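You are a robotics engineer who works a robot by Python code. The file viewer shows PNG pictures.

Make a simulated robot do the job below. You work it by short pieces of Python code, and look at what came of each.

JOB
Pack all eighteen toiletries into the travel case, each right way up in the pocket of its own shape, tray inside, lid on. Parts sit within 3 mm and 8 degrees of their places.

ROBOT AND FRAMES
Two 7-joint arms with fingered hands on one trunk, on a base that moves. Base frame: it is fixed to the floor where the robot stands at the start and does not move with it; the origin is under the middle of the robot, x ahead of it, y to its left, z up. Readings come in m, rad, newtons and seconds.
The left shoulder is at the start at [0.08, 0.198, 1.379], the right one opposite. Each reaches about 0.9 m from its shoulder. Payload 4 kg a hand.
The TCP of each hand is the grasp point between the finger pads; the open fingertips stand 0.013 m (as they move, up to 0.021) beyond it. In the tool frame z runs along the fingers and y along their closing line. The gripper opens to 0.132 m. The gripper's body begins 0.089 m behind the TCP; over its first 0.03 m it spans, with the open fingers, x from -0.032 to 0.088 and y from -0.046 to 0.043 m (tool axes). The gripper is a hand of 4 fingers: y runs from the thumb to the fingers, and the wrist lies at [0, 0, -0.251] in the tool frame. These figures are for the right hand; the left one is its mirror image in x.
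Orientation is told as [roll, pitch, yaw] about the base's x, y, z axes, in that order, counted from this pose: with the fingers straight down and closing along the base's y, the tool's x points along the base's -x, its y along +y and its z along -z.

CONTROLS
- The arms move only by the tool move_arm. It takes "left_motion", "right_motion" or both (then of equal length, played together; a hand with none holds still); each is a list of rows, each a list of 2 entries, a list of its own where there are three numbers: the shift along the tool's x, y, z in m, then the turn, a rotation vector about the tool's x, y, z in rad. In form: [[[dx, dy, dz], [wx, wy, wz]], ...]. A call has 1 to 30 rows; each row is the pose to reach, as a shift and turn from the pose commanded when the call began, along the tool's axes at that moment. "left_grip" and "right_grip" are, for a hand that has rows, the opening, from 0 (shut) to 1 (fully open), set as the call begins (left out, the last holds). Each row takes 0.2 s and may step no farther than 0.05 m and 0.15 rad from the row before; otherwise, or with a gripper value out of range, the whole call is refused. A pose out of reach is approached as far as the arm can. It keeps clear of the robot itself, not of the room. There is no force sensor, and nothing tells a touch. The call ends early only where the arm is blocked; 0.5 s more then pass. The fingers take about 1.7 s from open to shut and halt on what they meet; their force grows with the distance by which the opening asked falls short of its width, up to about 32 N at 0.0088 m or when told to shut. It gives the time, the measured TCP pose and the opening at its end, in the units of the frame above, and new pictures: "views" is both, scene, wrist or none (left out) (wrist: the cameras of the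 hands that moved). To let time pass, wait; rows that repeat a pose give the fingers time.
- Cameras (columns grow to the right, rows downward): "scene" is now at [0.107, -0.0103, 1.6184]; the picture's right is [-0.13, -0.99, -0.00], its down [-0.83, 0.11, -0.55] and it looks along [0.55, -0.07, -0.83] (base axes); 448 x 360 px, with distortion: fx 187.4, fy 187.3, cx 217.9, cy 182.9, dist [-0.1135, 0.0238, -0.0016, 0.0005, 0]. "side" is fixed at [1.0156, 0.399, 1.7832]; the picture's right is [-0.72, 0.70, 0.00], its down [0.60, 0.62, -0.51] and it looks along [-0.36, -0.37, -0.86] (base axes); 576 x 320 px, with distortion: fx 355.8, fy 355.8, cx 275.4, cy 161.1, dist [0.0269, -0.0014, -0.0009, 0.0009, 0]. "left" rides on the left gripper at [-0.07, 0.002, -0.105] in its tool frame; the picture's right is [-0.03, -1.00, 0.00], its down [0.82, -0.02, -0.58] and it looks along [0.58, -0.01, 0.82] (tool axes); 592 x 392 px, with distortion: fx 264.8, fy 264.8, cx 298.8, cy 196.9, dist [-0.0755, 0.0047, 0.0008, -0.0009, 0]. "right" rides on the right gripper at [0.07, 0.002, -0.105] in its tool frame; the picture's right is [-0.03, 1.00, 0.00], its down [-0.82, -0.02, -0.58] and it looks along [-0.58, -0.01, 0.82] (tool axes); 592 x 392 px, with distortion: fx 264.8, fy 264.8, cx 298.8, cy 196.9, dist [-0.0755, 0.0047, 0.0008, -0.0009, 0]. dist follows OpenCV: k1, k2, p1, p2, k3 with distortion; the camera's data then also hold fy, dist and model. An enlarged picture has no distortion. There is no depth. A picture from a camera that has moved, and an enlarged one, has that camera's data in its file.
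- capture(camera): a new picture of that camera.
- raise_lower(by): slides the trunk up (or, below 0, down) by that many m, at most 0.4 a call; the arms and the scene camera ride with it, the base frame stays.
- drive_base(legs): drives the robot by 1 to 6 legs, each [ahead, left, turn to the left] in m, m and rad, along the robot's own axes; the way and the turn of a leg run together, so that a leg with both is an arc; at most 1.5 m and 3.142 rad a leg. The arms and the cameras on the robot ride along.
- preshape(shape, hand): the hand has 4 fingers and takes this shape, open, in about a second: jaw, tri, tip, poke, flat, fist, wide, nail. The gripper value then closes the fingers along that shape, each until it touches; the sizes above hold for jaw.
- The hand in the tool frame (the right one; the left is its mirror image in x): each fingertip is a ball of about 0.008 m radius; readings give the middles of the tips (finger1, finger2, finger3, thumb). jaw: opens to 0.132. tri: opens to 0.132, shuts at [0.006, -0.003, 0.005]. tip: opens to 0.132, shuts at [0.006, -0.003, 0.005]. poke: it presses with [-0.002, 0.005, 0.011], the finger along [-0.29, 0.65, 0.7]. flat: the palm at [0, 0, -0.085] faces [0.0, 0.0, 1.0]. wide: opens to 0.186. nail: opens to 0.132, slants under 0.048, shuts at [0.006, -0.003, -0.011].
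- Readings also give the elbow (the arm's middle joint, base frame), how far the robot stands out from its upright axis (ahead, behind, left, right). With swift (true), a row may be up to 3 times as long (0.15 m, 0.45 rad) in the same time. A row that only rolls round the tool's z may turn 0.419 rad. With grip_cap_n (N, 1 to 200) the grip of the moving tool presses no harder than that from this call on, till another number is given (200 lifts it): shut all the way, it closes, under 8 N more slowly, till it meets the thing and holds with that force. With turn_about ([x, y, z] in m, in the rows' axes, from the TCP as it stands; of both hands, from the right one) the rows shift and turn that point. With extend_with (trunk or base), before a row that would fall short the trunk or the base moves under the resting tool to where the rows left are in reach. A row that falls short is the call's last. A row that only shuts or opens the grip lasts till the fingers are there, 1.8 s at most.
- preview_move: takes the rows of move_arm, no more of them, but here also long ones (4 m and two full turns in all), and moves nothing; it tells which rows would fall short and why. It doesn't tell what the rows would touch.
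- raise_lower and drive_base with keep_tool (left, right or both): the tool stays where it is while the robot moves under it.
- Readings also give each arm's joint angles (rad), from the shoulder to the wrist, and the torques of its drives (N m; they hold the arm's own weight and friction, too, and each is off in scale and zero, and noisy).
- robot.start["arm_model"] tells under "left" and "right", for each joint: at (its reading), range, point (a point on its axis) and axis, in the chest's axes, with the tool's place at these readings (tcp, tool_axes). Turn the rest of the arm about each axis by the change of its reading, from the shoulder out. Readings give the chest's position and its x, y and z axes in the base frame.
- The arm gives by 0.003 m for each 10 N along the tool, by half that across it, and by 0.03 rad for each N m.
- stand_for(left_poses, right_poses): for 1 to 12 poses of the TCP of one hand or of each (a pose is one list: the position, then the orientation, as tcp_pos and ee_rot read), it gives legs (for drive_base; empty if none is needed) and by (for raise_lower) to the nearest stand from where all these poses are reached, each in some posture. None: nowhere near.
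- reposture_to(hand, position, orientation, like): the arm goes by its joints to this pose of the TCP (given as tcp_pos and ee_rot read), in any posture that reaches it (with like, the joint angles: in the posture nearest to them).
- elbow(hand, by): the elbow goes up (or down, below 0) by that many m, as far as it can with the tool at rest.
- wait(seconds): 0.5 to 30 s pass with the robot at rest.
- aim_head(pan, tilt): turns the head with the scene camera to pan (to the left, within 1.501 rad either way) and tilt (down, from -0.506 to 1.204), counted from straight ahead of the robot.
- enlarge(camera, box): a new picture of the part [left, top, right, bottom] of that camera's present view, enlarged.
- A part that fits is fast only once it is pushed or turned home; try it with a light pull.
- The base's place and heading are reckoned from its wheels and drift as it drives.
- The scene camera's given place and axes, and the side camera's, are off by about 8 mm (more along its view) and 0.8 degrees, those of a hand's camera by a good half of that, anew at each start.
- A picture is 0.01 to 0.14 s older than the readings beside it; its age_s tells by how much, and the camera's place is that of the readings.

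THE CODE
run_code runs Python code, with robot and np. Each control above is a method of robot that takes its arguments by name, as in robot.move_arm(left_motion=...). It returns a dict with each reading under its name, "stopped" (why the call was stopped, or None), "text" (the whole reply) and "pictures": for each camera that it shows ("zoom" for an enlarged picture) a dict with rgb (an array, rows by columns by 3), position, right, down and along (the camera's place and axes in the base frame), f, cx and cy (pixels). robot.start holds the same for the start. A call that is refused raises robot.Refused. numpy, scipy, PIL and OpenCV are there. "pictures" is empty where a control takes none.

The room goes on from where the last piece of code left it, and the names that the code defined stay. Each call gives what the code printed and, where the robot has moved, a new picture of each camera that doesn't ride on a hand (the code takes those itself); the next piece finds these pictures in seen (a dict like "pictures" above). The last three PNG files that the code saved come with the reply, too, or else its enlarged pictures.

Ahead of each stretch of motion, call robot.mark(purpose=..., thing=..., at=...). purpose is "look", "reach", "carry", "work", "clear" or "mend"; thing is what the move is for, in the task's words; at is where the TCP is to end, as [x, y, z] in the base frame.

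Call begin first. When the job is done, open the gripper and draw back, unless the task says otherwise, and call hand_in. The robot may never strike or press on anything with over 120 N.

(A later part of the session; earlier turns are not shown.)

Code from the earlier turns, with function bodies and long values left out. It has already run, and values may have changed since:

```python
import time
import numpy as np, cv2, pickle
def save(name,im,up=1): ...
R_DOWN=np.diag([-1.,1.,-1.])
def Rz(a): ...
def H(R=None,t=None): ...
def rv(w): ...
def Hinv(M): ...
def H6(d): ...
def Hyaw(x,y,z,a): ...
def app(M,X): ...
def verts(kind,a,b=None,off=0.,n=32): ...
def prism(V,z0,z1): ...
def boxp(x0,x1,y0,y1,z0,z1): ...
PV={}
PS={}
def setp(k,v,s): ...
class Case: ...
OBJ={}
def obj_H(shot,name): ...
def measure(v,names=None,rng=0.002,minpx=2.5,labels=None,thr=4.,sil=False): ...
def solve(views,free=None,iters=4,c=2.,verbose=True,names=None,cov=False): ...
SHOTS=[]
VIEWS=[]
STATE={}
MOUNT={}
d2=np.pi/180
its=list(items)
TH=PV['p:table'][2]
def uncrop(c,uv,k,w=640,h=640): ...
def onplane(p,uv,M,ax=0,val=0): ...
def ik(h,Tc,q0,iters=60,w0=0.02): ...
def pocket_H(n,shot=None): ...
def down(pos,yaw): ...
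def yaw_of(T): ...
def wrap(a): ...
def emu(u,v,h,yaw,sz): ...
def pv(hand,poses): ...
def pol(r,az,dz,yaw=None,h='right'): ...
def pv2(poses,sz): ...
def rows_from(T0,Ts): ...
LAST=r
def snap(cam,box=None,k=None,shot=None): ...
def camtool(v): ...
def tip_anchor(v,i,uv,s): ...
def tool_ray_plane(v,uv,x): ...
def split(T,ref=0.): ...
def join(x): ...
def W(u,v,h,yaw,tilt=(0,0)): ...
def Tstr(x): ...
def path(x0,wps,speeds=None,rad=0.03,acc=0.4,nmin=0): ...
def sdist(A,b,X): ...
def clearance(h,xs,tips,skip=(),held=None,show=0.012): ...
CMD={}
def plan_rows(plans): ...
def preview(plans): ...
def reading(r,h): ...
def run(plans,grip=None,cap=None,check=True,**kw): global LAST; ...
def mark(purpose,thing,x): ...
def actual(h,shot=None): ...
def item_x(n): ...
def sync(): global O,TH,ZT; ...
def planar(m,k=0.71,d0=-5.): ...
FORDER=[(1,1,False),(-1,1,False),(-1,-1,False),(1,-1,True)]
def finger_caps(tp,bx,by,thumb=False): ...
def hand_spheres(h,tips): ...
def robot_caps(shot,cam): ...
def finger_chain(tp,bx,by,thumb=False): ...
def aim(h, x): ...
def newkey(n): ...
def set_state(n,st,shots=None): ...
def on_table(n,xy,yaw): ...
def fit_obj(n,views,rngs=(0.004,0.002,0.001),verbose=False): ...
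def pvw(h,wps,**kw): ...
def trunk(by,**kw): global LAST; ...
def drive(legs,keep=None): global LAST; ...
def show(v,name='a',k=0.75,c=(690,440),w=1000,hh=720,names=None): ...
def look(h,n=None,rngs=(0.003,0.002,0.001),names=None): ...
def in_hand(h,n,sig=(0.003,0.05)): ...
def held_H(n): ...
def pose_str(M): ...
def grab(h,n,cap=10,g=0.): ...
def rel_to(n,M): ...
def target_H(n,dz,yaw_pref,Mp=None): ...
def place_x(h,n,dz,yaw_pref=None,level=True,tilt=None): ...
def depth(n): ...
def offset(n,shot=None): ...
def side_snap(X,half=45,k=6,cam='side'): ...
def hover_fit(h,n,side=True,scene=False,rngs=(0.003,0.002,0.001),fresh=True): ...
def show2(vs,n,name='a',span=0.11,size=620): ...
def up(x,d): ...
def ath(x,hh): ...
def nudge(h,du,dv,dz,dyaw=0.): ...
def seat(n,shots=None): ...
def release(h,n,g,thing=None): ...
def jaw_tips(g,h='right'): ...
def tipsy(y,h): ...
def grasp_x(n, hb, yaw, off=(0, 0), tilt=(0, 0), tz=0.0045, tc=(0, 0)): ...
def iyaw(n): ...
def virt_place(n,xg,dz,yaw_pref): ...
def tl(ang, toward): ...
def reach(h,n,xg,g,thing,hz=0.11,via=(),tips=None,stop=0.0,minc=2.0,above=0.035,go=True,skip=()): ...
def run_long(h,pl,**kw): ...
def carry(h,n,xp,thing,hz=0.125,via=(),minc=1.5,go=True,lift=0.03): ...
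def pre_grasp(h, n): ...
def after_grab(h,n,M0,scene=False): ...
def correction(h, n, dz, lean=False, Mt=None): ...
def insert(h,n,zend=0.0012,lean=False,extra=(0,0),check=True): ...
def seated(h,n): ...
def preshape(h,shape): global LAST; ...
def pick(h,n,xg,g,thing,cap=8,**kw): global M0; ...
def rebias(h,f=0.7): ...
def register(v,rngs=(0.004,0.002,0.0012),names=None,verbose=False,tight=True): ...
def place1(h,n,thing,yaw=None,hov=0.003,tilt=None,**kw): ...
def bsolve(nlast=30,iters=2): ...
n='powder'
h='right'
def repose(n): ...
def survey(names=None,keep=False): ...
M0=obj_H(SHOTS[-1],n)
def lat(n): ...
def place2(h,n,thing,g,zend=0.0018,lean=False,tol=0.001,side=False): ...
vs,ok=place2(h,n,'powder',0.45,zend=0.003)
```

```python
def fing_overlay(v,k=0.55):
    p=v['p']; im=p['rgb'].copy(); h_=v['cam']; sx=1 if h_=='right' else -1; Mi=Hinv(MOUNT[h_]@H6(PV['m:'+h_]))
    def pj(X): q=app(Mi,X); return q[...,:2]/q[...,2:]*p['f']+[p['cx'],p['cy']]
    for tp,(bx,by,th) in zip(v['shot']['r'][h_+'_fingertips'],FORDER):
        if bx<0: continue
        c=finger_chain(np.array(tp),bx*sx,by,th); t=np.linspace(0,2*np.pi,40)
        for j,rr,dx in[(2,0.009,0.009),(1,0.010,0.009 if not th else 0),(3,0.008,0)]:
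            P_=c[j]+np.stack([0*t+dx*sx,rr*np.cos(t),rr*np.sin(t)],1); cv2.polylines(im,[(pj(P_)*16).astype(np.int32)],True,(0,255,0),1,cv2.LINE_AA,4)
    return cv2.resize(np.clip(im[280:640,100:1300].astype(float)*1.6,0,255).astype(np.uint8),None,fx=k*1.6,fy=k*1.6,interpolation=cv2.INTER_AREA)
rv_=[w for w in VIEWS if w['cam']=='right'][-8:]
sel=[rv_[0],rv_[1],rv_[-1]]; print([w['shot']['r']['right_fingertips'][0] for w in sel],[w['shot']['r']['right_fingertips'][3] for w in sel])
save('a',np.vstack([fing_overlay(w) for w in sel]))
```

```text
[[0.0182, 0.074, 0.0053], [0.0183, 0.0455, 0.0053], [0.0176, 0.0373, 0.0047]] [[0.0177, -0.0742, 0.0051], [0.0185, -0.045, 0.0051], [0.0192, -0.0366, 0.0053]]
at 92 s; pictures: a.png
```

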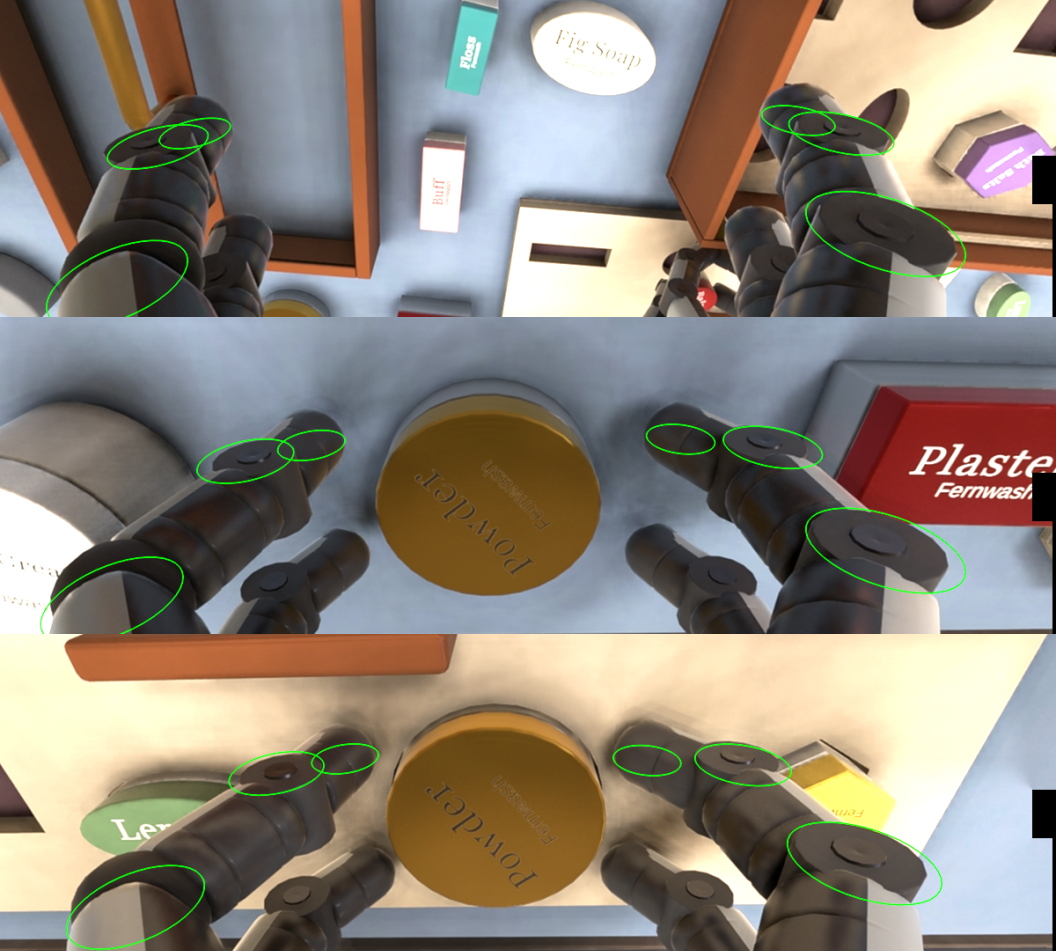

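```python
lib19=r'''
def _case_solids(s):
    W_,L,Hh,t,zi=PV['s:case']; x,y=W_/2,L/2
    key=prism(np.array([[x-t,-y+t+0.017],[x-t-0.017,-y+t],[x-t,-y+t]]),0,Hh)
    return [boxp(-x,-x+t,-y,y,0,Hh),boxp(x-t,x,-y,y,0,Hh),boxp(-x,x,-y,-y+t,0,Hh),boxp(-x,x,y-t,y,0,Hh),boxp(-x,-x+t+0.005,-0.151,0.151,0.047,0.056),boxp(x-t-0.005,x,-0.151,0.151,0.047,0.056),key,boxp(-x,x,-y,y,0,zi)]
Case.solids=_case_solids
_YT=np.linspace(0.006,0.076,36)
_CH={th:np.array([finger_chain(np.array([0.018,y,0.005]),1,1,th) for y in _YT]) for th in(False,True)}
def fast_spheres(ys,h='right'):
    sx=1 if h=='right' else -1; S=[]
    for y,(bx,by,th) in zip(ys,FORDER):
        f=np.clip((y-_YT[0])/(_YT[1]-_YT[0]),0,len(_YT)-1.001); i=int(f); c=(_CH[th][i]*(1-f+i)+_CH[th][i+1]*(f-i))*[bx*sx,by,1]
        t=np.linspace(0,1,5)[:,None]
        for a,b,r0,r1 in[(3,2,0.008,0.0085),(2,1,0.0085,0.0095),(1,0,0.0095,0.011)]: S.append(np.c_[c[a]+(c[b]-c[a])*t,r0+(r1-r0)*t])
    S.append(np.array([[0.072*sx,0,-0.107,0.02],[-0.04*sx,0,-0.11,0.02]]))
    return np.vstack(S)
def touch_y(n,Mti,bx,by):
    # y at which the ball of a finger meets the item (item frame from tool frame: Mti)
    a,b,hh,_=PV['s:'+n]; A,bb=prism(verts(OBJ[n].kind,a,b,n=48),0,hh); ys=np.arange(0.075,0.0079,-0.0005)
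    Pp=app(Mti,np.c_[np.full(len(ys),0.018*bx),ys*by,np.full(len(ys),0.005)]); d=sdist(A,bb,Pp)-0.008
    i=np.argmax(d<0) if (d<0).any() else len(ys)-1
    return ys[i],Pp[i],d[i]<0
def evalg(n,yaw,lean,ldir,mode,top=0.0045,zrel=0.005,op=0.003,others=(),off=(0,0)):
    Mc=obj_H(SHOTS[-1],'case'); Mp=Hinv(Mc)@pocket_H(n); hh=PV['s:'+n][2]
    a=ldir*d2; R=rv(np.array([-np.sin(a),np.cos(a),0])*lean*d2)@Rz(yaw*d2)@R_DOWN
    xc={'4':0,'f':0.018,'r':-0.018}[mode]; act=[i for i,f in enumerate(FORDER) if mode=='4' or f[0]*xc>0]
    T=H(R,np.array([off[0],off[1],hh-0.012])-R@[xc,0,0.005])
    for it in range(2):
        c=[touch_y(n,T,f[0],f[1]) for f in FORDER]; T[2,3]+=hh-top-max(c[i][1][2] for i in act)
    c=[touch_y(n,T,f[0],f[1]) for f in FORDER]
    zs=[c[i][1][2] for i in act]; ys=[k[0] for k in c]; yr=max(ys[i] for i in act)+op
    free_touch=any(c[i][2] for i in range(4) if i not in act)
    Tc=Hyaw(Mp[0,3],Mp[1,3],Mp[2,3]+zrel,0)@T; out={}
    S=np.vstack([fast_spheres(ys),fast_spheres([yr]*4)]); X_=app(Tc,S[:,:3]); X_=np.vstack([X_+[0,0,dz] for dz in np.arange(0,0.041,0.005)]); rr=np.tile(S[:,3],9)
    for j,(A,b) in enumerate(CS): out[j]=(sdist(A,b,X_)-rr).min()
    for m in others:
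        out[m]=(sdist(*OBJ[m].solids()[0],app(Hinv(Hinv(Mc)@pocket_H(m)),X_))-rr).min()
    k=min(out,key=out.get)
    slope=np.degrees(np.arctan2(max(c[i][1][2] for i in act if FORDER[i][1]>0)-max(c[i][1][2] for i in act if FORDER[i][1]<0),2*np.mean([ys[i] for i in act])-0.016))
    return dict(c=round(out[k]*1000,1),k=k,slope=round(slope,1),zs=(np.array(zs)*1000).round(1),ys=(np.array(ys)*1000).round(1),ft=free_touch,T=T,all={q:round(w*1000,1) for q,w in out.items() if w<0.008})
CS=OBJ['case'].solids()
'''
open('lib.py','a').write(lib19); exec(lib19)
t0=time.time(); res_=[]
for mode in['f','4']:
  for yaw in range(-90,271,10):
    if mode=='f' and not(80<=yaw<=190): continue
    if mode=='4' and yaw not in(80,90,100,110,260,270,-80,-70): continue
    for lean in[12,18,24,30]:
      for ld in range(100,201,15):
        e=evalg('night',yaw,lean,ld,mode); res_.append((e['c'],mode,yaw,lean,ld,e['k'],e['slope'],e['ft'],e['zs']))
print(time.time()-t0)
for mode in'f4':
  for lean in[12,18,24,30]:
    for r_ in sorted([r_ for r_ in res_ if r_[1]==mode and r_[3]==lean and abs(r_[6])<(12 if mode=='f' else 24)],key=lambda r:-r[0])[:2]: print(r_)
save('a',np.zeros((8,8,3)))
```

```text
3.4884531497955322
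(np.float64(3.3), 'f', 120, 12, 145, 5, np.float64(-6.6), False, array([29. , 34.9]))
(np.float64(2.9), 'f', 120, 12, 160, 2, np.float64(-9.9), False, array([25.8, 34.9]))
(np.float64(3.4), 'f', 120, 18, 130, 5, np.float64(-4.0), False, array([31.3, 34.9]))
(np.float64(1.7), 'f', 130, 18, 115, 2, np.float64(6.0), False, array([34.9, 29.5]))
(np.float64(1.8), 'f', 130, 24, 130, 2, np.float64(-0.0), False, array([34.9, 34.9]))
(np.float64(1.5), 'f', 120, 24, 115, 1, np.float64(2.7), True, array([34.9, 32.5]))
(np.float64(2.9), 'f', 130, 30, 130, 7, np.float64(-0.0), True, array([34.9, 34.9]))
(np.float64(-0.1), 'f', 110, 30, 115, 7, np.float64(-3.3), True, array([32. , 34.9]))
(np.float64(0.5), '4', 100, 12, 175, 5, np.float64(-15.5), False, array([23.2, 21.3, 32.9, 34.9]))
(np.float64(-0.0), '4', 100, 12, 160, 5, np.float64(-14.0), False, array([24.4, 20.5, 30.9, 34.9]))
(np.float64(0.5), '4', 90, 18, 175, 5, np.float64(-22.8), False, array([16.6, 15.4, 33.7, 34.9]))
(np.float64(-0.2), '4', 90, 18, 190, 7, np.float64(-22.6), False, array([14.7, 16.8, 34.9, 32.8]))
(np.float64(-1.8), '4', 110, 24, 130, 7, np.float64(-10.8), False, array([26.7, 12.6, 20.8, 34.9]))
(np.float64(-2.7), '4', 110, 24, 115, 1, np.float64(-2.8), False, array([32.8, 18.2, 20.3, 34.9]))
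(np.float64(-2.3), '4', 110, 30, 115, 1, np.float64(-3.4), False, array([32.3, 14.3, 16.9, 34.9]))
(np.float64(-5.5), '4', -80, 30, 115, 5, np.float64(10.0), False, array([17.2, 34.9, 27.1,  9.5]))
at 92 s; pictures: a.png
```

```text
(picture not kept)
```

```python
def search(n,modes,yaws,leans,dirs,smax,others=(),k=4,**kw):
    out=[]
    for mode in modes:
        for yaw in yaws:
            for lean in leans:
                for ld in dirs:
                    e=evalg(n,yaw,lean,ld,mode,others=others,**kw)
                    if abs(e['slope'])<=smax and not e['ft']: out.append((float(e['c']),mode,yaw,lean,ld,float(e['slope']),e['zs'].tolist(),e['ys'].tolist(),{a:float(b) for a,b in e['all'].items()}))
    for o in sorted(out,key=lambda r:-r[0])[:k]: print(n,o)
search('night','f',range(114,136,3),[12,15,18,21],range(120,156,5),4)
search('night','f',range(114,136,3),[12,15,18,21],range(120,166,5),8,k=2)
for sm in[10,16,22]:
    search('floss','f',[90,270],range(4,25,2),range(100,-101,-10),sm,others=['night'],k=1)
    search('floss','r',[90,270],range(4,25,2),range(100,-101,-10),sm,others=['night'],k=1)
    search('floss','4',[0,180],range(10,31,2),range(60,121,10),sm+15,others=['night'],k=1)
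    search('neroli','f',[90,270],range(0,25,2),range(100,-101,-10),sm,others=['buds'],k=1)
    search('neroli','r',[90,270],range(0,25,2),range(100,-101,-10),sm,others=['buds'],k=1)
save('a',np.zeros((8,8,3)))
```

```text
night (4.7, 'f', 126, 21, 120, 2.8, [34.9, 32.4], [33.5, 8.0, 8.0, 33.5], {1: 4.7, 2: 4.8, 5: 4.7, 7: 5.4})
night (4.6, 'f', 123, 21, 130, -3.3, [31.9, 34.9], [33.5, 8.0, 8.0, 33.5], {1: 7.0, 2: 5.6, 5: 4.6, 7: 5.0})
night (4.4, 'f', 123, 18, 130, -2.8, [32.3, 34.9], [33.5, 8.0, 8.0, 33.5], {1: 6.1, 2: 5.0, 5: 4.4, 7: 7.2})
night (4.3, 'f', 123, 21, 125, -0.9, [34.0, 34.9], [33.5, 8.0, 8.0, 33.5], {1: 5.7, 2: 6.2, 5: 4.3, 7: 7.1})
night (4.7, 'f', 126, 21, 120, 2.8, [34.9, 32.4], [33.5, 8.0, 8.0, 33.5], {1: 4.7, 2: 4.8, 5: 4.7, 7: 5.4})
night (4.6, 'f', 123, 21, 130, -3.3, [31.9, 34.9], [33.5, 8.0, 8.0, 33.5], {1: 7.0, 2: 5.6, 5: 4.6, 7: 5.0})
floss (-5.4, 'f', 270, 24, 80, -5.4, [28.4, 32.7], [31.0, 8.0, 8.0, 31.0], {0: -3.8, 2: -5.4, 4: -1.6})
floss (-5.9, 'r', 270, 8, 20, -10.0, [24.6, 32.7], [8.0, 31.0, 31.0, 8.0], {0: -5.9, 4: -4.1, 'night': 5.2})
floss (-5.1, '4', 0, 16, 120, -23.5, [19.2, 24.3, 32.7, 27.7], [18.0, 17.5, 18.0, 17.5], {2: -5.1, 7: 4.5})
neroli (2.7, 'f', 270, 20, 70, -9.7, [32.8, 38.8], [25.5, 8.0, 8.0, 25.5], {0: 2.7, 4: 5.6})
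neroli (-1.0, 'r', 90, 8, 30, 10.0, [38.8, 32.6], [8.0, 25.5, 25.5, 8.0], {0: -1.0, 4: 2.7})
floss (-3.2, 'f', 90, 16, -40, 15.8, [32.7, 19.4], [31.5, 8.0, 8.0, 31.5], {0: -3.2, 4: -3.1, 7: 4.8, 'night': 6.3})
floss (-3.2, 'r', 270, 16, 40, -15.8, [19.4, 32.7], [8.0, 31.5, 31.5, 8.0], {0: -3.2, 4: -3.1, 7: -1.6, 'night': 2.0})
floss (-1.8, '4', 0, 20, 100, -31.0, [18.1, 20.5, 32.7, 30.4], [18.5, 18.0, 18.5, 18.0], {2: -1.8, 7: 3.1})
neroli (4.9, 'f', 270, 22, 60, -15.1, [29.0, 38.8], [26.0, 8.0, 8.0, 26.0], {0: 4.9, 4: 5.9})
neroli (0.6, 'r', 90, 18, 50, 16.0, [38.8, 28.5], [8.0, 26.0, 26.0, 8.0], {0: 0.6, 4: 3.6})
floss (-1.6, 'f', 90, 20, -30, 21.6, [32.7, 13.8], [32.0, 8.0, 8.0, 32.0], {0: -0.7, 4: -1.6, 7: -1.1, 'night': -0.2})
floss (-2.2, 'r', 270, 18, -30, -19.6, [15.6, 32.7], [8.0, 32.0, 32.0, 8.0], {0: -1.7, 4: -2.2, 7: 0.8, 'night': -1.9})
floss (-0.0, '4', 0, 24, 90, -35.1, [17.3, 17.3, 32.7, 32.7], [19.0, 19.0, 19.0, 19.0], {2: -0.0, 7: 2.1})
neroli (5.7, 'f', 270, 22, 50, -19.0, [26.0, 38.8], [26.5, 8.0, 8.0, 26.5], {0: 5.7, 4: 6.1, 'buds': 6.0})
neroli (2.5, 'r', 90, 16, 0, 21.5, [38.8, 24.2], [8.0, 26.5, 26.5, 8.0], {0: 2.5, 4: 4.9, 'buds': 4.5})
at 92 s; pictures: a.png
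```

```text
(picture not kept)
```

```python
print([l for l in LAST['text'].split('\n') if 'allow' in l or 'right_joint a' in l])
solve(VIEWS,iters=1); sync(); rebias(h)
n='night'; e=evalg(n,123,19,128,'f',zrel=0.004,others=['salts']); print(e['c'],e['all'],e['zs'],e['ys'],e['slope'])
def from_T(n,T,dyaw,ref):
    p,_=item_x(n); return split(Hyaw(p[0],p[1],p[2],TH+dyaw*d2)@T,TH+ref*d2)
xg=from_T(n,e['T'],0,123); print(Tstr(xg))
pl=reach(h,n,xg,0.52,'night cream',hz=0.085,go=False)
xp=split(pocket_H(n)@Hyaw(0,0,0.004,0)@e['T'],xg[3]); print(Tstr(xp))
print(preview({h:[pl[3],pl[8],pl[14],xg,ath(xg,0.135),ath(xp,0.135),xp]}))
save('a',np.zeros((8,8,3)))
```

```text
['right_joint angles: [-0.374, 0.848, 0.178, 0.693, 2.4, 2.122, 1.339]', "right joints allow a turn about the tool's z of: [1.571, -4.363]"]
solve n=25077 params=748 med 0.092 mm p90 0.320 step 0.01005
4.2 {1: np.float64(5.6), 2: np.float64(5.4), 5: np.float64(4.2), 7: np.float64(6.4)} [33.2 35.1] [33.5  8.   8.  33.5] -2.1
[  0.4717  -0.2687   0.033  123.     -17.87    -6.44  ]
rows 22 {}
every row is in reach
[  0.2477   0.1551   0.0453 123.1    -17.86    -6.48  ]
right hand would fall short: row 6 (row 6: joint 3, 6 at its end (1 is at the shoulder); short by 0.072 m and 0.0 rad; another posture of the arm reaches the last pose; with extend_with the robot looks for a place from which the rows are in reach)
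right fingertips at the last pose, as now bent (base frame): [[0.715, -0.029, 0.865], [0.706, 0.004, 0.853], [0.778, 0.024, 0.855], [0.787, -0.01, 0.867]]
at 92 s; pictures: scene, side, a.png
```

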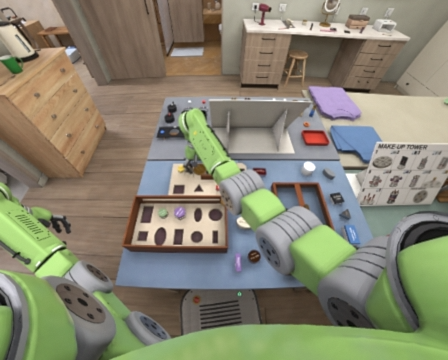

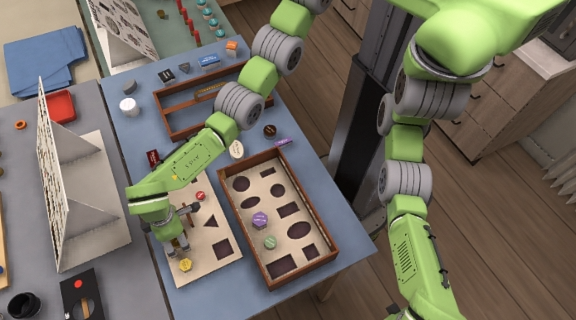

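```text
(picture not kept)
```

```python
mark('clear','powder',up(CMD[h],0.06)); trunk(0.062); rebias(h)
pl=reach(h,n,xg,0.52,'night cream',hz=0.085,go=False)
print(preview({h:[pl[3],pl[8],pl[14],xg,ath(xg,0.128),ath(xp,0.128),xp]}).split('\n')[0])
reach(h,n,xg,0.52,'night cream',hz=0.085)
v,ok=pre_grasp(h,n); print('err',((actual(h)-xg)*1000).round(1)); vs=[v,side_snap(item_x(n)[0]),side_snap(item_x(n)[0],30,6,'scene')]; show2(vs,n,size=400,span=0.13)
```

```text
left read-cmd [-0.9 -1.9  0.6  4.4 -0.3  2.2]
right read-cmd [ 1.   0.7 -0.7 -0.9  1.5  2.8]
trunk 0.06170000000000009 None [0.3582, 0.085, 1.3204]
rows 21 {}
every row is in reach
every row is in reach
rows 21 {}
right n=21 t=98.7 at [  0.4717  -0.2687   0.033  123.     -17.87    -6.44  ] read-cmd [-0.2 -1.   1.7  1.5 -1.  -6.7] w 0.0681 chest 1.3200
[[17.8, 42.5, 6.1], [-17.9, 42.5, 5.1], [-17.7, -41.9, 5.1], [17.6, -42.4, 5.4]]
nz [-0.9 -0.6  0.6 -3.7  0.1  4.3] act-cmd [ 0.3 -0.2  0.9 -3.4 -2.  -3.2] item in tool [ 6.3  1.3 38. ]
item edges fit 40 of 40
err [ 0.2 -0.2  1.  -2.4 -1.8 -4. ]
at 99 s; pictures: scene, side, a.png
```

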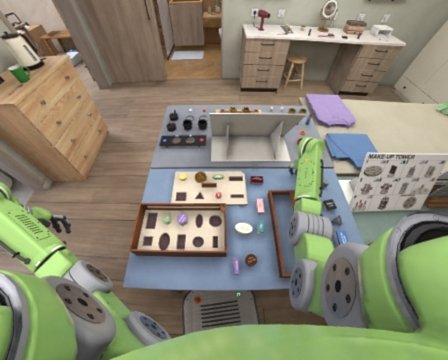

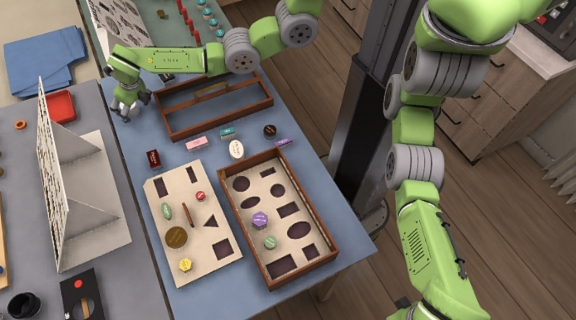

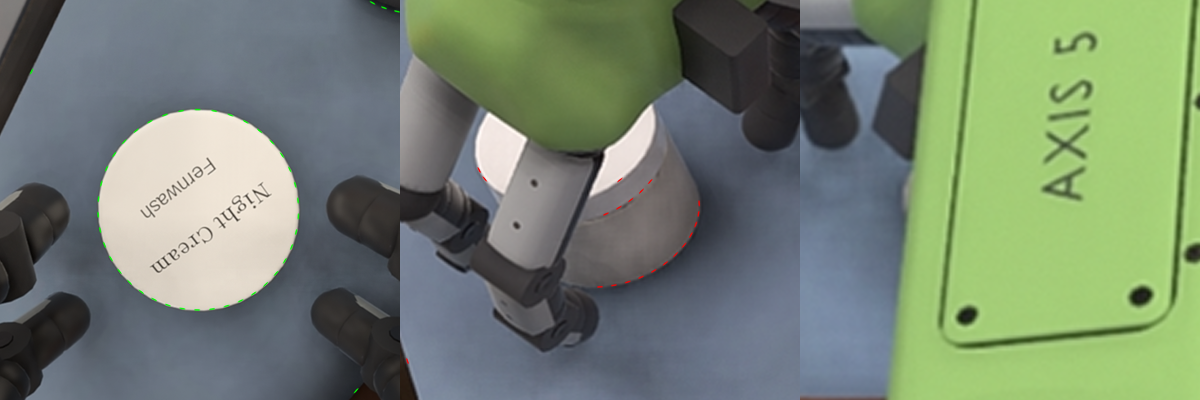

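```python
def grab(h,n,cap=10,g=0.,adj=None):
    x=CMD[h] if adj is None else CMD[h]+adj
    pl=[x] if adj is None else [x]*9
    r=run({h:pl},grip={h:g},cap=cap,check=False); print((np.array(r[h+'_fingertips'])*1000).round(1).tolist()); in_hand(h,n); return r
measure(vs[1],rng=0.001); solve(VIEWS,iters=1,verbose=False)
M0=obj_H(SHOTS[-1],n); grab(h,n,cap=10,adj=np.array([0,0,-0.0012,0,0,0])); vs=after_grab(h,n,M0); show2(vs,n,size=420,span=0.13)
```

```text
right n=9 t=101.0 at [  0.4717  -0.2687   0.0318 123.     -17.87    -6.44  ] read-cmd [ 0.3 -0.2  1.8  1.5 -1.  -6.7] w 0.0383 chest 1.3200
[[18.4, 34.1, 4.6], [-17.7, 14.4, 5.4], [-17.4, -14.3, 5.3], [17.7, -34.1, 5.2]]
nz [0.6 1.1 0.8 2.6 3.7 3. ] act-cmd [ -0.5  -1.3   1.2  -1.2  -3.8 -10.2]
moved by [-0.35 -0.37 -0.2 ] mm, rot [-0.29 -0.42 -0.12] deg [ 0.4  0.4  0.2 11.4 12.2  0. ] n [36, 7]
at 101 s; pictures: scene, side, a.png
```

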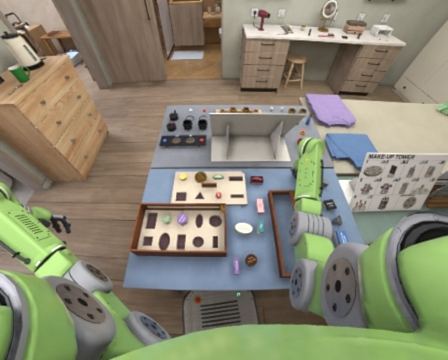

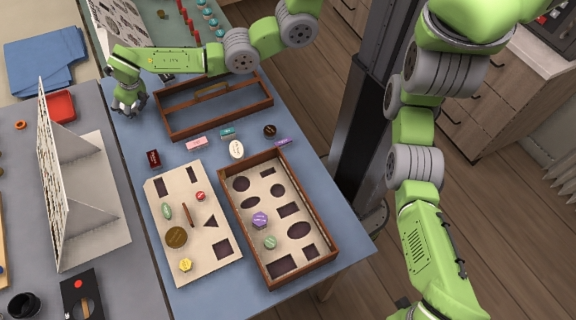

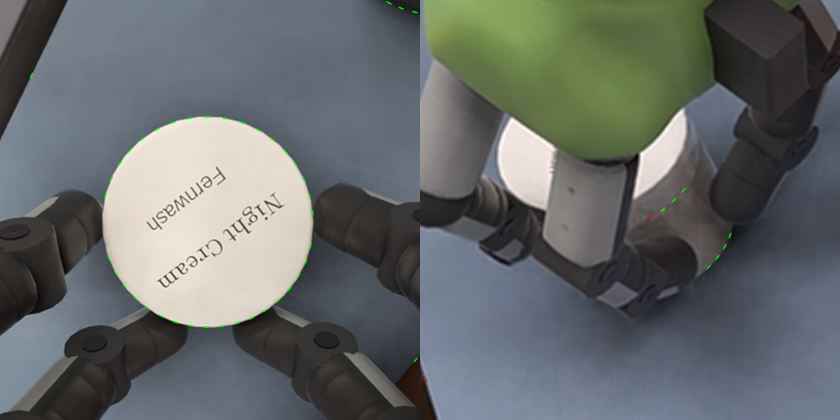

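```python
def carry(h,n,xp,thing,hz=0.125,via=(),minc=1.5,go=True,lift=0.03,dn=0.02):
    x0=CMD[h].copy(); wps=[ath(x0,hz)]+list(via)+[ath(xp,hz),up(xp,0.01),xp]
    pl=path(x0,wps,[lift]+[0.045]*(len(via)+1)+[dn,0.006],[0.022]+[0.06]*len(via)+[0.022,0.003])
    tp=np.array(LAST[h+'_fingertips']); c=clearance(h,pl,tp,held=n,show=0.008); print('rows',len(pl),c)
    if not go: print(preview({h:pl})); return pl
    if c and min([v[0] for k,v in c.items() if v[1]>0]+[99])<minc: raise RuntimeError('clearance')
    mark('carry',thing,up(xp,-0.013)); return run_long(h,pl)
def hand_spheres(h,tips):
    sx=1 if h=='right' else -1; S=[]
    for tp,(bx,by,th) in zip(tips,FORDER):
        c=finger_chain(np.array(tp),bx*sx,by,th)
        for a,b,r0,r1,n_ in[(3,2,0.008,0.0085,5),(2,1,0.0085,0.0095,6),(1,0,0.0095,0.011,7)]:
            for t in np.linspace(0,1,n_): S.append(np.r_[c[a]+(c[b]-c[a])*t,r0+(r1-r0)*t])
    for x in(-0.02,0.02):
        for y in(-0.03,0,0.03): S.append([x,y,-0.105,0.018])
    S+=[[0.072*sx,0,-0.107,0.02],[-0.04*sx,0,-0.11,0.02],[0,0,-0.16,0.05],[0,0,-0.25,0.09]]
    return np.array(S)
# the jar stood flat when pinched: take its tilt from that
k=STATE[n][1]; PS[k][3:5]=0.004; fit_obj(n,vs,(0.0008,)); print(pose_str(rel_to(n,M0)))
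rebias(h,0.5)
xp=place_x(h,n,0.011+0.004,TH+123*d2); print(Tstr(xp))
carry(h,n,xp,'night cream',hz=0.128,dn=0.016); print((np.array(LAST[h+'_fingertips'])*1000).round(1).tolist())
vs=hover_fit(h,n,scene=True); print(pose_str(held_H(n))); show2(vs,n,size=420,span=0.13)
```

```text
[-0.43 -0.25 -0.19] mm, rot [-0.09 -0.3  -0.12] deg
[  0.2483   0.154    0.0566 123.     -17.91    -6.79  ]
rows 20 {'hand:case2': (5.0, 19), 'hand:case5': (6.6, 19), 'held:case7': (4.3, 19)}
right n=20 t=105.5 at [  0.2483   0.154    0.0566 123.     -17.91    -6.79  ] read-cmd [-0.1  0.5  0.8 -0.8 -2.   1.7] w 0.0001 chest 1.3238
[[18.0, 6.6, 4.8], [-17.3, 4.6, 5.9], [-17.8, -6.7, 5.7], [18.2, -3.7, 5.0]]
solve n=610 params=18 med 0.118 mm p90 0.427 step 0.00112
off u -0.80 v 0.96 z 15.21 mm yaw 0.00 lean u -0.30 v 0.13 deg | sd [ 0.72  0.72  1.03 17.88 18.58  0.  ] n [8, 2, 0] act-cmd [-0.5 -0.1  1.5 -1.8 -4.9  0.3]
[ 4.06  0.67 37.95] mm, rot [-149.45   81.84  -26.32] deg
at 105 s; pictures: scene, side, a.png
```

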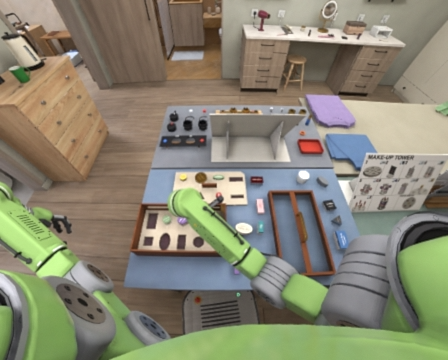

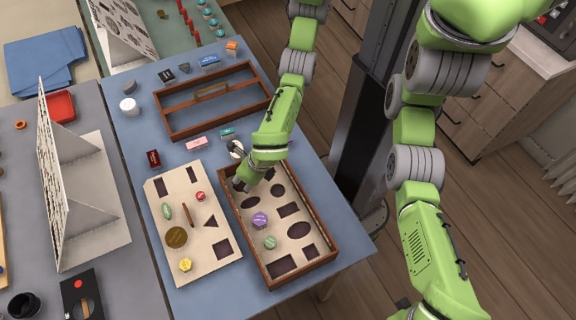

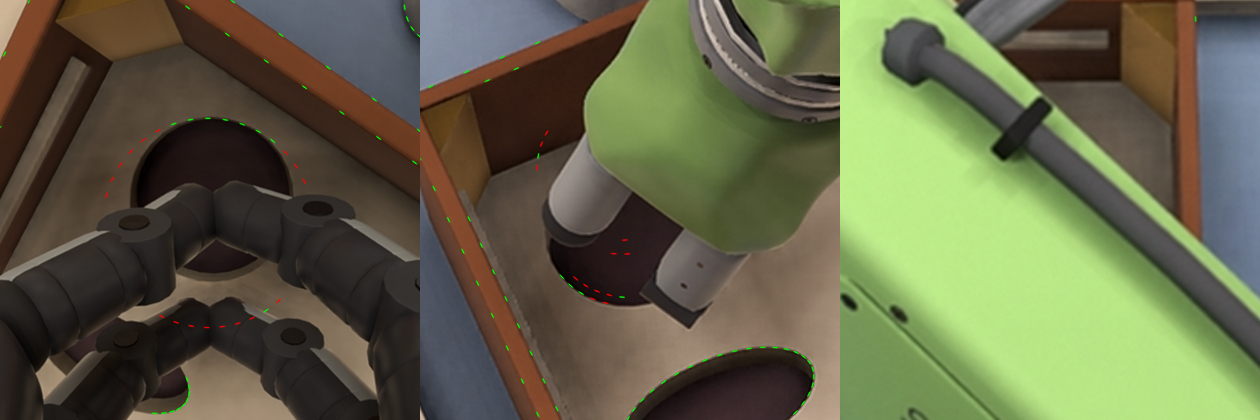

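```python
on_table(n,M0[:2,3],0); PS[STATE[n][1]][2]=1e-6
for w in vs: w['obs'].pop(n,None)
vq=[side_snap(M0[:3,3],40),side_snap(M0[:3,3],25,6,'scene')]; register(vq[1])
fit_obj(n,vq,(0.006,0.003,0.001),True); print('moved',((item_x(n)[0]-M0[:3,3])@Rz(TH)*1000).round(1))
show2(vq,n,size=420,span=0.16)
for top,zr in[(0.0045,0.004),(0.008,0.004),(0.008,0.006),(0.010,0.006)]:
    search('night','f',range(117,133,3),[15,18,21],range(115,146,5),4,k=1,top=top,zrel=zr,op=0.002)
for s in SHOTS:
    r_=s['r']
    for hh in['left','right']:
        t_=np.array(r_[hh+'_fingertips'])
        if s['i'] in (15,16,17,18,19,20,21,22,23,24,25,26,27,28) and hh=='left': print(s['i'],r_['t'],hh,r_[hh+'_width'],(t_[:,1]*1000).round(1),(t_[:,2]*1000).round(1))
```

```text
solve n=72 params=3 med 0.218 mm p90 0.363 step 0.00000
solve n=72 params=3 med 0.219 mm p90 0.364 step 0.00000
solve n=143 params=3 med 0.273 mm p90 0.913 step 0.00001
moved [-0.2  0.   0. ]
night (4.9, 'f', 123, 18, 130, -2.8, [32.7, 35.2], [33.5, 8.0, 8.0, 33.5], {1: 6.1, 2: 5.3, 5: 4.9, 7: 6.6})
night (3.9, 'f', 123, 15, 135, -4.0, [28.1, 31.7], [33.5, 8.0, 8.0, 33.5], {1: 4.5, 2: 4.2, 5: 4.6, 7: 3.9})
night (4.7, 'f', 123, 18, 130, -2.8, [29.2, 31.7], [33.5, 8.0, 8.0, 33.5], {1: 5.4, 2: 5.3, 5: 4.7, 7: 5.1})
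night (3.9, 'f', 123, 15, 135, -4.0, [26.1, 29.7], [33.5, 8.0, 8.0, 33.5], {1: 4.5, 2: 4.2, 5: 4.6, 7: 3.9})
15 31.4 left 0.0211 [ 19.8  19.1 -18.  -18. ] [4.4 4.8 4.7 5.6]
16 32.7 left 0.0211 [ 19.8  19.1 -18.  -18. ] [4.4 4.8 4.7 5.6]
17 33.9 left 0.0353 [ 27.8  26.2 -26.2 -25.8] [5.5 6.1 4.6 5.4]
18 36.2 left 0.0356 [ 26.6  26.2 -26.2 -25.8] [4.1 6.1 4.6 5.4]
19 37.1 left 0.1253 [ 73.1  72.6 -73.  -73.9] [6.5 6.  6.7 6.1]
20 39.2 left 0.0417 [ 25.5  26.3 -25.3 -30.3] [5.6 5.3 5.2 4.5]
21 40.7 left 0.042 [ 29.2  28.8 -29.3 -28.6] [4.9 4.7 5.2 4.4]
22 42.0 left 0.0206 [ 21.1  14.2 -13.9 -19.9] [4.8 5.1 4.9 4.3]
23 44.7 left 0.0145 [ 18.    6.7  -4.5 -18.8] [5.6 3.7 4.8 4.9]
24 46.8 left 0.0145 [ 18.    6.7  -4.5 -18.8] [5.6 3.7 4.8 4.9]
25 48.2 left 0.0145 [ 18.    6.7  -4.5 -18.8] [5.6 3.7 4.8 4.9]
26 49.4 left 0.0145 [ 18.    6.7  -4.5 -18.8] [5.6 3.7 4.8 4.9]
27 50.8 left 0.0145 [ 18.    6.7  -4.5 -18.8] [5.6 3.7 4.8 4.9]
28 53.0 left 0.0408 [ 27.4  28.1 -28.3 -28.3] [5.2 5.1 5.2 5.3]
at 105 s; pictures: a.png
```

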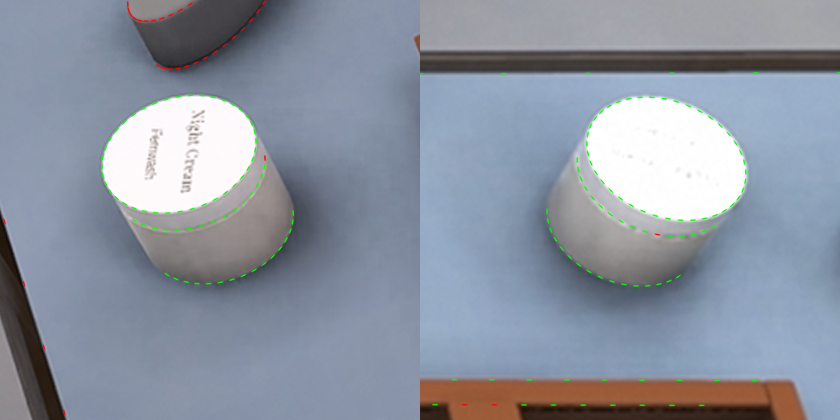

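```python
for w in VIEWS:
    if n in w.get('obs',{}) and w['shot']['state'][n][0]=='table' and w['cam'] in('side','scene'): measure(w,[n],rng=0.0015)
solve(VIEWS,iters=2); sync(); print((PV['s:night']*1000).round(1)); rebias(h)
e=evalg(n,123,18,130,'f',top=0.008,zrel=0.006,op=0.002); xg=from_T(n,e['T'],0,123); print(Tstr(xg),e['zs'])
_mark=mark
def mark(purpose,thing,x): _mark('mend' if MEND and purpose=='reach' else purpose,thing,x)
MEND=True
reach(h,n,xg,0.52,'night cream',hz=0.115,minc=-20)
MEND=False
v,ok=pre_grasp(h,n); print('err',((actual(h)-xg)*1000).round(1))
def grab(h,n,cap=10,rows=1,pinch=False):
    r=run({h:[CMD[h]]*rows},grip={h:0.},cap=cap,check=False); t_=np.array(r[h+'_fingertips']); print((t_*1000).round(1).tolist())
    if pinch and t_[1,1]-t_[2,1]>0.0135:
        r=run({h:[CMD[h]]*3},check=False); print((np.array(r[h+'_fingertips'])*1000).round(1).tolist())
    in_hand(h,n); return r
if ok:
    M0=obj_H(SHOTS[-1],n); grab(h,n,cap=14,rows=13,pinch=True); vs=after_grab(h,n,M0); show2(vs,n,size=420,span=0.13)
```

```text
solve n=26315 params=781 med 0.094 mm p90 0.329 step 0.00081
[51.2 52.  39.6 -0.2]
[  0.4714  -0.2687   0.0296 123.     -16.71    -6.7   ] [29.1 31.6]
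rows 18 {'hand:case1': (4.6, 0), 'hand:case2': (3.1, 0), 'hand:case5': (7.1, 0)}
right n=18 t=109.6 at [  0.4714  -0.2687   0.0296 123.     -16.71    -6.7   ] read-cmd [ 1.2 -0.9 -2.7  2.   2.3  2.5] w 0.0681 chest 1.3221
[[17.7, 41.8, 4.7], [-18.1, 42.5, 5.4], [-17.8, -41.9, 4.7], [17.7, -41.3, 4.8]]
nz [-0.6  0.  -0.4 -1.8 -0.9  1.7] act-cmd [ 1.  -0.2 -2.5  0.   2.6  4.5] item in tool [ 9.1  1.8 31.3]
item edges fit 40 of 40
err [ 1.  -0.2 -2.5  0.3  2.3  4.1]
right n=13 t=113.4 at [  0.4714  -0.2687   0.0296 123.     -16.71    -6.7   ] read-cmd [ 1.3 -0.7 -2.7  2.   2.3  2.5] w 0.0297 chest 1.3221
[[18.2, 30.4, 5.3], [-17.9, 6.7, 5.0], [-18.4, -2.8, 4.6], [17.6, -31.1, 5.0]]
nz [-0.7  0.2  0.2  1.3  1.2  2.8] act-cmd [ 1.  -0.2 -3.2 -0.6  1.4  1. ]
moved by [ 0.31  0.52 -0.37] mm, rot [-0.05 -0.07 -0.13] deg [ 0.5  0.5  0.3 13.3 13.3  0. ] n [38, 1]
at 113 s; pictures: scene, side, a.png
```

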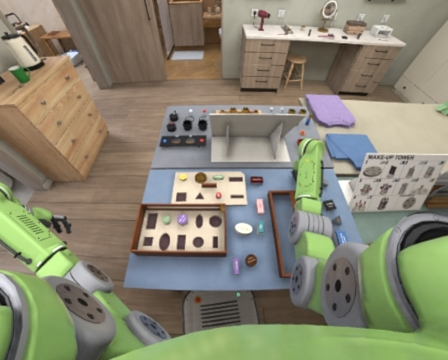

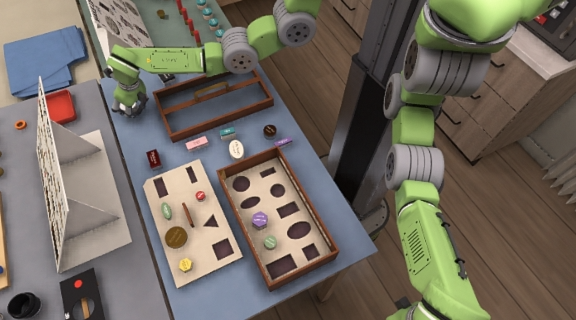

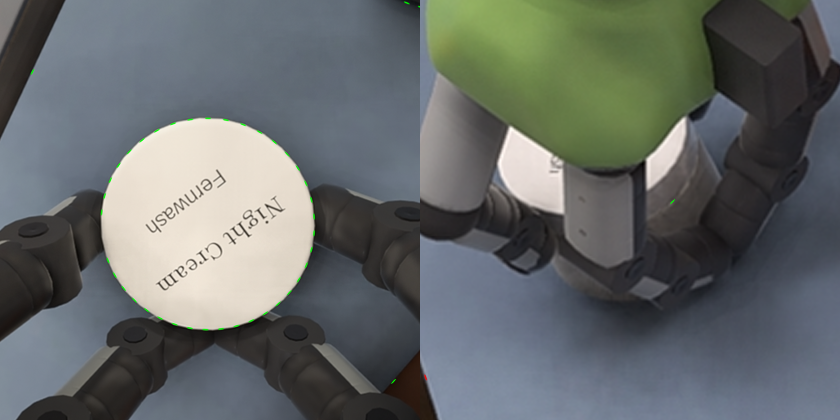

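```python
k=STATE[n][1]; PS[k][3:5]=0.005; fit_obj(n,vs,(0.0008,)); print(pose_str(rel_to(n,M0)))
rebias(h,0.5)
xp=place_x(h,n,0.011+0.004,TH+123*d2); print(Tstr(xp), clearance(h,[up(xp,-0.009)],LAST[h+'_fingertips'],[n]))
carry(h,n,xp,'night cream',hz=0.122,dn=0.016,lift=0.02); print((np.array(LAST[h+'_fingertips'])*1000).round(1).tolist())
vs=hover_fit(h,n,scene=False); print(pose_str(held_H(n))); show2(vs,n,size=480,span=0.13)
```

```text
[ 0.34  0.53 -0.37] mm, rot [-0.03 -0.12 -0.13] deg
[  0.2486   0.1547   0.0502 123.     -16.59    -6.53  ] {'hand:case1': (4.9, 0), 'hand:case2': (6.8, 0), 'hand:case5': (6.7, 0), 'hand:case7': (3.4, 0)}
rows 21 {'hand:case2': (6.8, 18), 'hand:case5': (7.9, 20), 'held:case7': (4.3, 20)}
right n=21 t=117.9 at [  0.2486   0.1547   0.0502 123.     -16.59    -6.53  ] read-cmd [-1.   1.4  1.1  0.5  2.2  3.6] w 0.0297 chest 1.3235
[[18.2, 30.4, 5.3], [-17.9, 6.7, 5.0], [-18.4, -2.8, 4.6], [17.9, -29.6, 4.7]]
solve n=537 params=12 med 0.105 mm p90 0.371 step 0.00006
off u -1.26 v 0.73 z 15.99 mm yaw 0.00 lean u -0.11 v 0.04 deg | sd [ 0.44  0.47  0.26 13.17 12.72  0.  ] n [36, 9] act-cmd [-0.8  0.7  1.1  1.1 -2.1  0.6]
[ 8.3   1.45 30.94] mm, rot [-134.24  103.05  -22.66] deg
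at 118 s; pictures: scene, side, a.png
```

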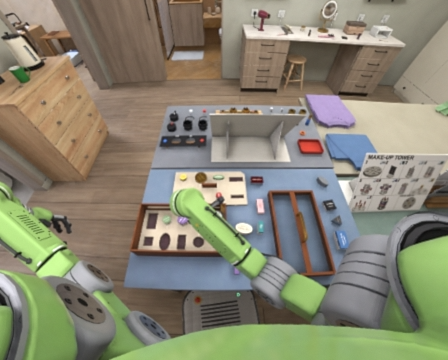

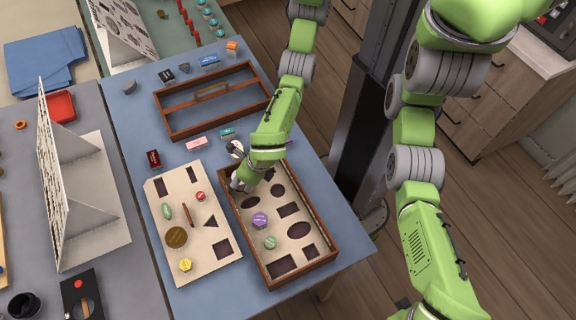

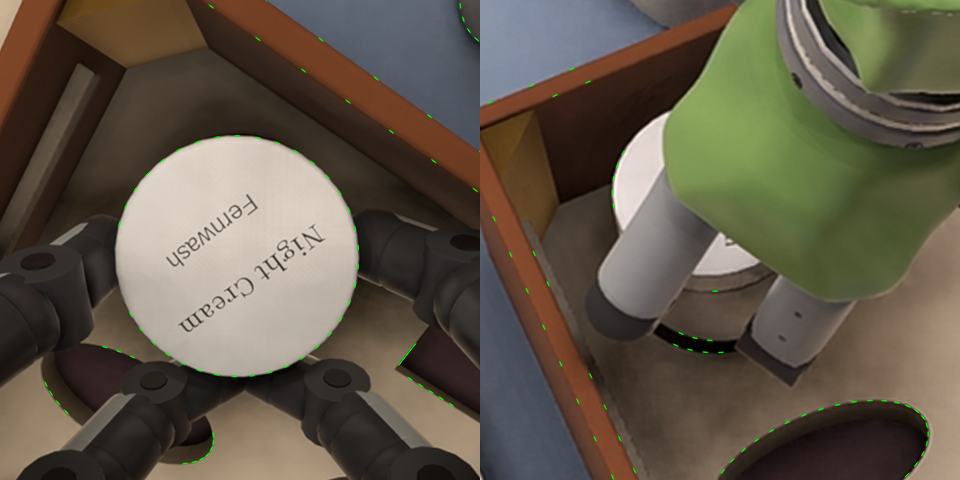

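```python
run({h:[correction(h,n,0.011+0.003)]}); vs=hover_fit(h,n,side=True)
vs,ok=place2(h,n,'night cream',0.43,zend=0.0058,side=True); show2(vs,n,size=420,span=0.13)
```

```text
right n=1 t=118.4 at [  0.2498   0.1539   0.0482 123.     -16.59    -6.53  ] read-cmd [-0.3  1.1  0.6  0.5  2.2  3.6] w 0.0297 chest 1.3235
solve n=528 params=12 med 0.108 mm p90 0.372 step 0.00008
off u -0.15 v -0.44 z 14.16 mm yaw 0.00 lean u -0.14 v 0.06 deg | sd [ 0.44  0.47  0.26 13.14 12.71  0.  ] n [36, 9] act-cmd [-1.1  0.3  1.3  0.6 -1.7  0.1]
insert {'hand:case1': (3.6, 3), 'hand:case7': (2.1, 3)}
right n=4 t=119.6 at [  0.25     0.1544   0.0398 123.     -16.59    -6.53  ] read-cmd [-0.6  0.1  1.9  2.   0.2 -0.4] w 0.0297 chest 1.3235
solve n=247 params=12 med 0.092 mm p90 0.260 step 0.00002
off u 0.18 v -0.39 z 5.80 mm yaw 0.00 lean u -0.10 v 0.23 deg | sd [ 0.56  0.59  0.33 16.09 16.16  0.  ] n [36] act-cmd [-1.  -0.   1.2  1.1 -2.1 -0.8]
slip [-0.06 -0.06  0.02] mm, rot [-0.12  0.13  0.  ] deg
right n=1 t=121.3 at [  0.25     0.1544   0.0398 123.     -16.59    -6.53  ] read-cmd [-1.5  1.1  2.   3.3  1.3  3.4] w 0.0599 chest 1.3231
[[17.2, 36.9, 4.4], [-17.9, 43.1, 5.3], [-17.9, -36.0, 5.4], [18.0, -36.9, 5.1]]
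nz [0.6 0.6 0.2 1.7 4.3 2.3] act-cmd [-1.9  0.3  1.9  1.2 -2.4  0.6]
SEATED? night off u 0.19 v -0.08 z -0.73 mm yaw 0.00 lean u 0.30 v -0.08 deg [40, 8]
at 121 s; pictures: scene, side, a.png
```

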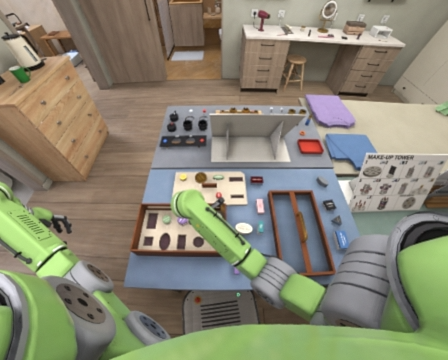

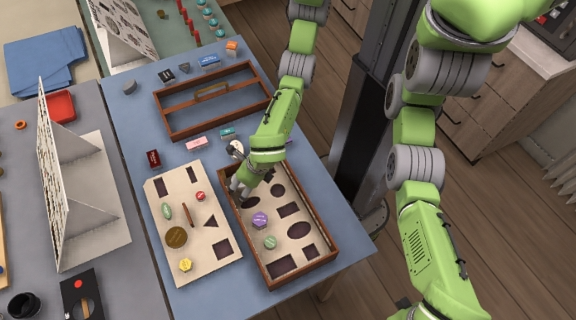

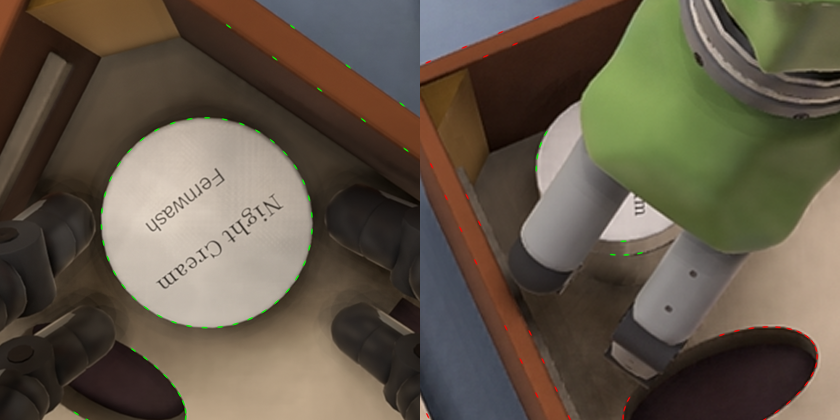

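```python
n='pumice'
search(n,'4',[0,180],[0,3,6,9],[90],16,others=['night','salts'],k=4,top=0.005,zrel=0.004,op=0.003)
search(n,'4',[0],[0,3,6,9],[90],16,others=['night','salts'],k=2,top=0.005,zrel=0.006,op=0.003)
search('plasters','4',[0],[0,3],[90],16,others=['salts','pumice'],k=2,top=0.005,zrel=0.002,op=0.004)
save('a',np.zeros((8,8,3)))
```

```text
pumice (1.1, '4', 0, 3, 90, -4.9, [19.8, 19.8, 21.9, 21.9], [20.5, 20.5, 20.5, 20.5], {7: 4.6, 'night': 1.3, 'salts': 1.1})
pumice (1.1, '4', 180, 3, 90, 4.9, [21.9, 21.9, 19.8, 19.8], [20.5, 20.5, 20.5, 20.5], {7: 4.6, 'night': 1.3, 'salts': 1.1})
pumice (0.1, '4', 0, 0, 90, 0.0, [21.9, 21.9, 21.9, 21.9], [20.5, 20.5, 20.5, 20.5], {7: 6.9, 'night': 0.1, 'salts': 2.9})
pumice (0.1, '4', 0, 6, 90, -9.7, [17.6, 17.6, 21.9, 21.9], [20.5, 20.5, 20.5, 20.5], {7: 2.3, 'night': 2.6, 'salts': 0.1})
pumice (1.9, '4', 0, 3, 90, -4.9, [19.8, 19.8, 21.9, 21.9], [20.5, 20.5, 20.5, 20.5], {7: 6.6, 'night': 2.4, 'salts': 1.9})
pumice (1.1, '4', 0, 0, 90, 0.0, [21.9, 21.9, 21.9, 21.9], [20.5, 20.5, 20.5, 20.5], {'night': 1.1, 'salts': 3.9})
plasters (5.4, '4', 0, 0, 90, 0.0, [22.4, 22.4, 22.4, 22.4], [24.0, 24.0, 24.0, 24.0], {7: 5.4})
plasters (2.7, '4', 0, 3, 90, -4.5, [19.9, 19.9, 22.4, 22.4], [24.0, 24.0, 24.0, 24.0], {7: 2.7})
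at 121 s; pictures: a.png
```

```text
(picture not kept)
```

```python
def grab(h,n,cap=10,rows=1,pinch=False,adj=None):
    x=CMD[h] if adj is None else CMD[h]+adj
    r=run({h:[x]*rows},grip={h:0.},cap=cap,check=False); t_=np.array(r[h+'_fingertips']); print((t_*1000).round(1).tolist())
    if pinch and t_[1,1]-t_[2,1]>0.0135:
        r=run({h:[CMD[h]]*3},check=False); print((np.array(r[h+'_fingertips'])*1000).round(1).tolist())
    in_hand(h,n); return r
def pick(h,n,xg,g,thing,cap=10,pinch=False,**kw):
    global M0
    rebias(h,0.35); reach(h,n,xg,g,thing,**kw)
    v,ok=pre_grasp(h,n); vs=[v]
    e=(actual(h)-xg); print('grasp error',(e*1000).round(1))
    if ok and np.abs(e[:3]).max()<0.004:
        M0=obj_H(SHOTS[-1],n); adj=None
        if abs(e[2])>0.0007 or np.abs(e[:2]).max()>0.0012: adj=-np.r_[e[:3]*0.8,0,0,0]
        grab(h,n,cap=cap,rows=13 if pinch else (1 if adj is None else 8),pinch=pinch,adj=adj); vs=after_grab(h,n,M0)
        t_=np.array(LAST[h+'_fingertips']); Mi=Hinv(held_H(n)); A,b=prism(verts(OBJ[n].kind,*PV['s:'+n][:2],n=48),0,PV['s:'+n][2]); Pl=app(Mi,t_)
        print('pad press',((0.008-sdist(A,b,Pl))*1000).round(1),'ball heights',(Pl[:,2]*1000).round(1))
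    else: ok=False
    return vs,ok
xg=grasp_x(n,0.0218,iyaw(n),tilt=tl(2,iyaw(n)+90),tz=0.005); print(Tstr(xg))
vs,ok=pick(h,n,xg,0.44,'grey oval pumice',hz=0.112,minc=-1); show2(vs,n,size=480,span=0.12)
```

```text
[ 0.4581 -0.3817  0.0268 37.38   -1.89   -0.66  ]
rows 21 {'hand:night': (2.8, 0), 'hand:case1': (4.7, 0), 'hand:case2': (4.0, 0), 'hand:case5': (2.3, 0)}
right n=21 t=126.2 at [ 0.4581 -0.3817  0.0268 37.38   -1.89   -0.66  ] read-cmd [ 1.  -0.2 -2.7  1.6  7.2  0.3] w 0.0583 chest 1.3235
[[17.2, 36.9, 4.4], [-18.1, 36.7, 4.7], [-17.9, -36.0, 5.4], [18.0, -36.9, 5.1]]
nz [-0.7 -0.7 -0.7  2.5 -3.4 -4.2] act-cmd [ 1.9 -0.6 -1.9  5.8  5.9 -3.7] item in tool [ 1.7  1.8 24.8]
item edges fit 44 of 46
grasp error [ 1.9 -0.6 -2.   4.6  6.1 -2.1]
right n=8 t=128.8 at [ 0.4565 -0.3817  0.0284 37.38   -1.89   -0.66  ] read-cmd [ 0.7 -1.1 -1.2  1.6  7.2  0.3] w 0.0203 chest 1.3235
[[18.2, 18.9, 4.4], [-17.8, 18.8, 5.1], [-18.4, -16.1, 5.0], [18.2, -15.6, 5.1]]
nz [-0.4  0.2  0.2 -0.4 -2.7 -1.8] act-cmd [ 0.9 -0.7 -1.4  3.4  8.4 -2.1]
moved by [-0.6   1.21  0.57] mm, rot [-0.75 -0.14  1.83] deg [ 0.2  0.3  0.2 11.2  6.   7.2] n [32, 24]
pad press [2.8 3.6 2.5 3.8] ball heights [21.7 21.1 21.7 21.5]
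at 129 s; pictures: scene, side, a.png
```

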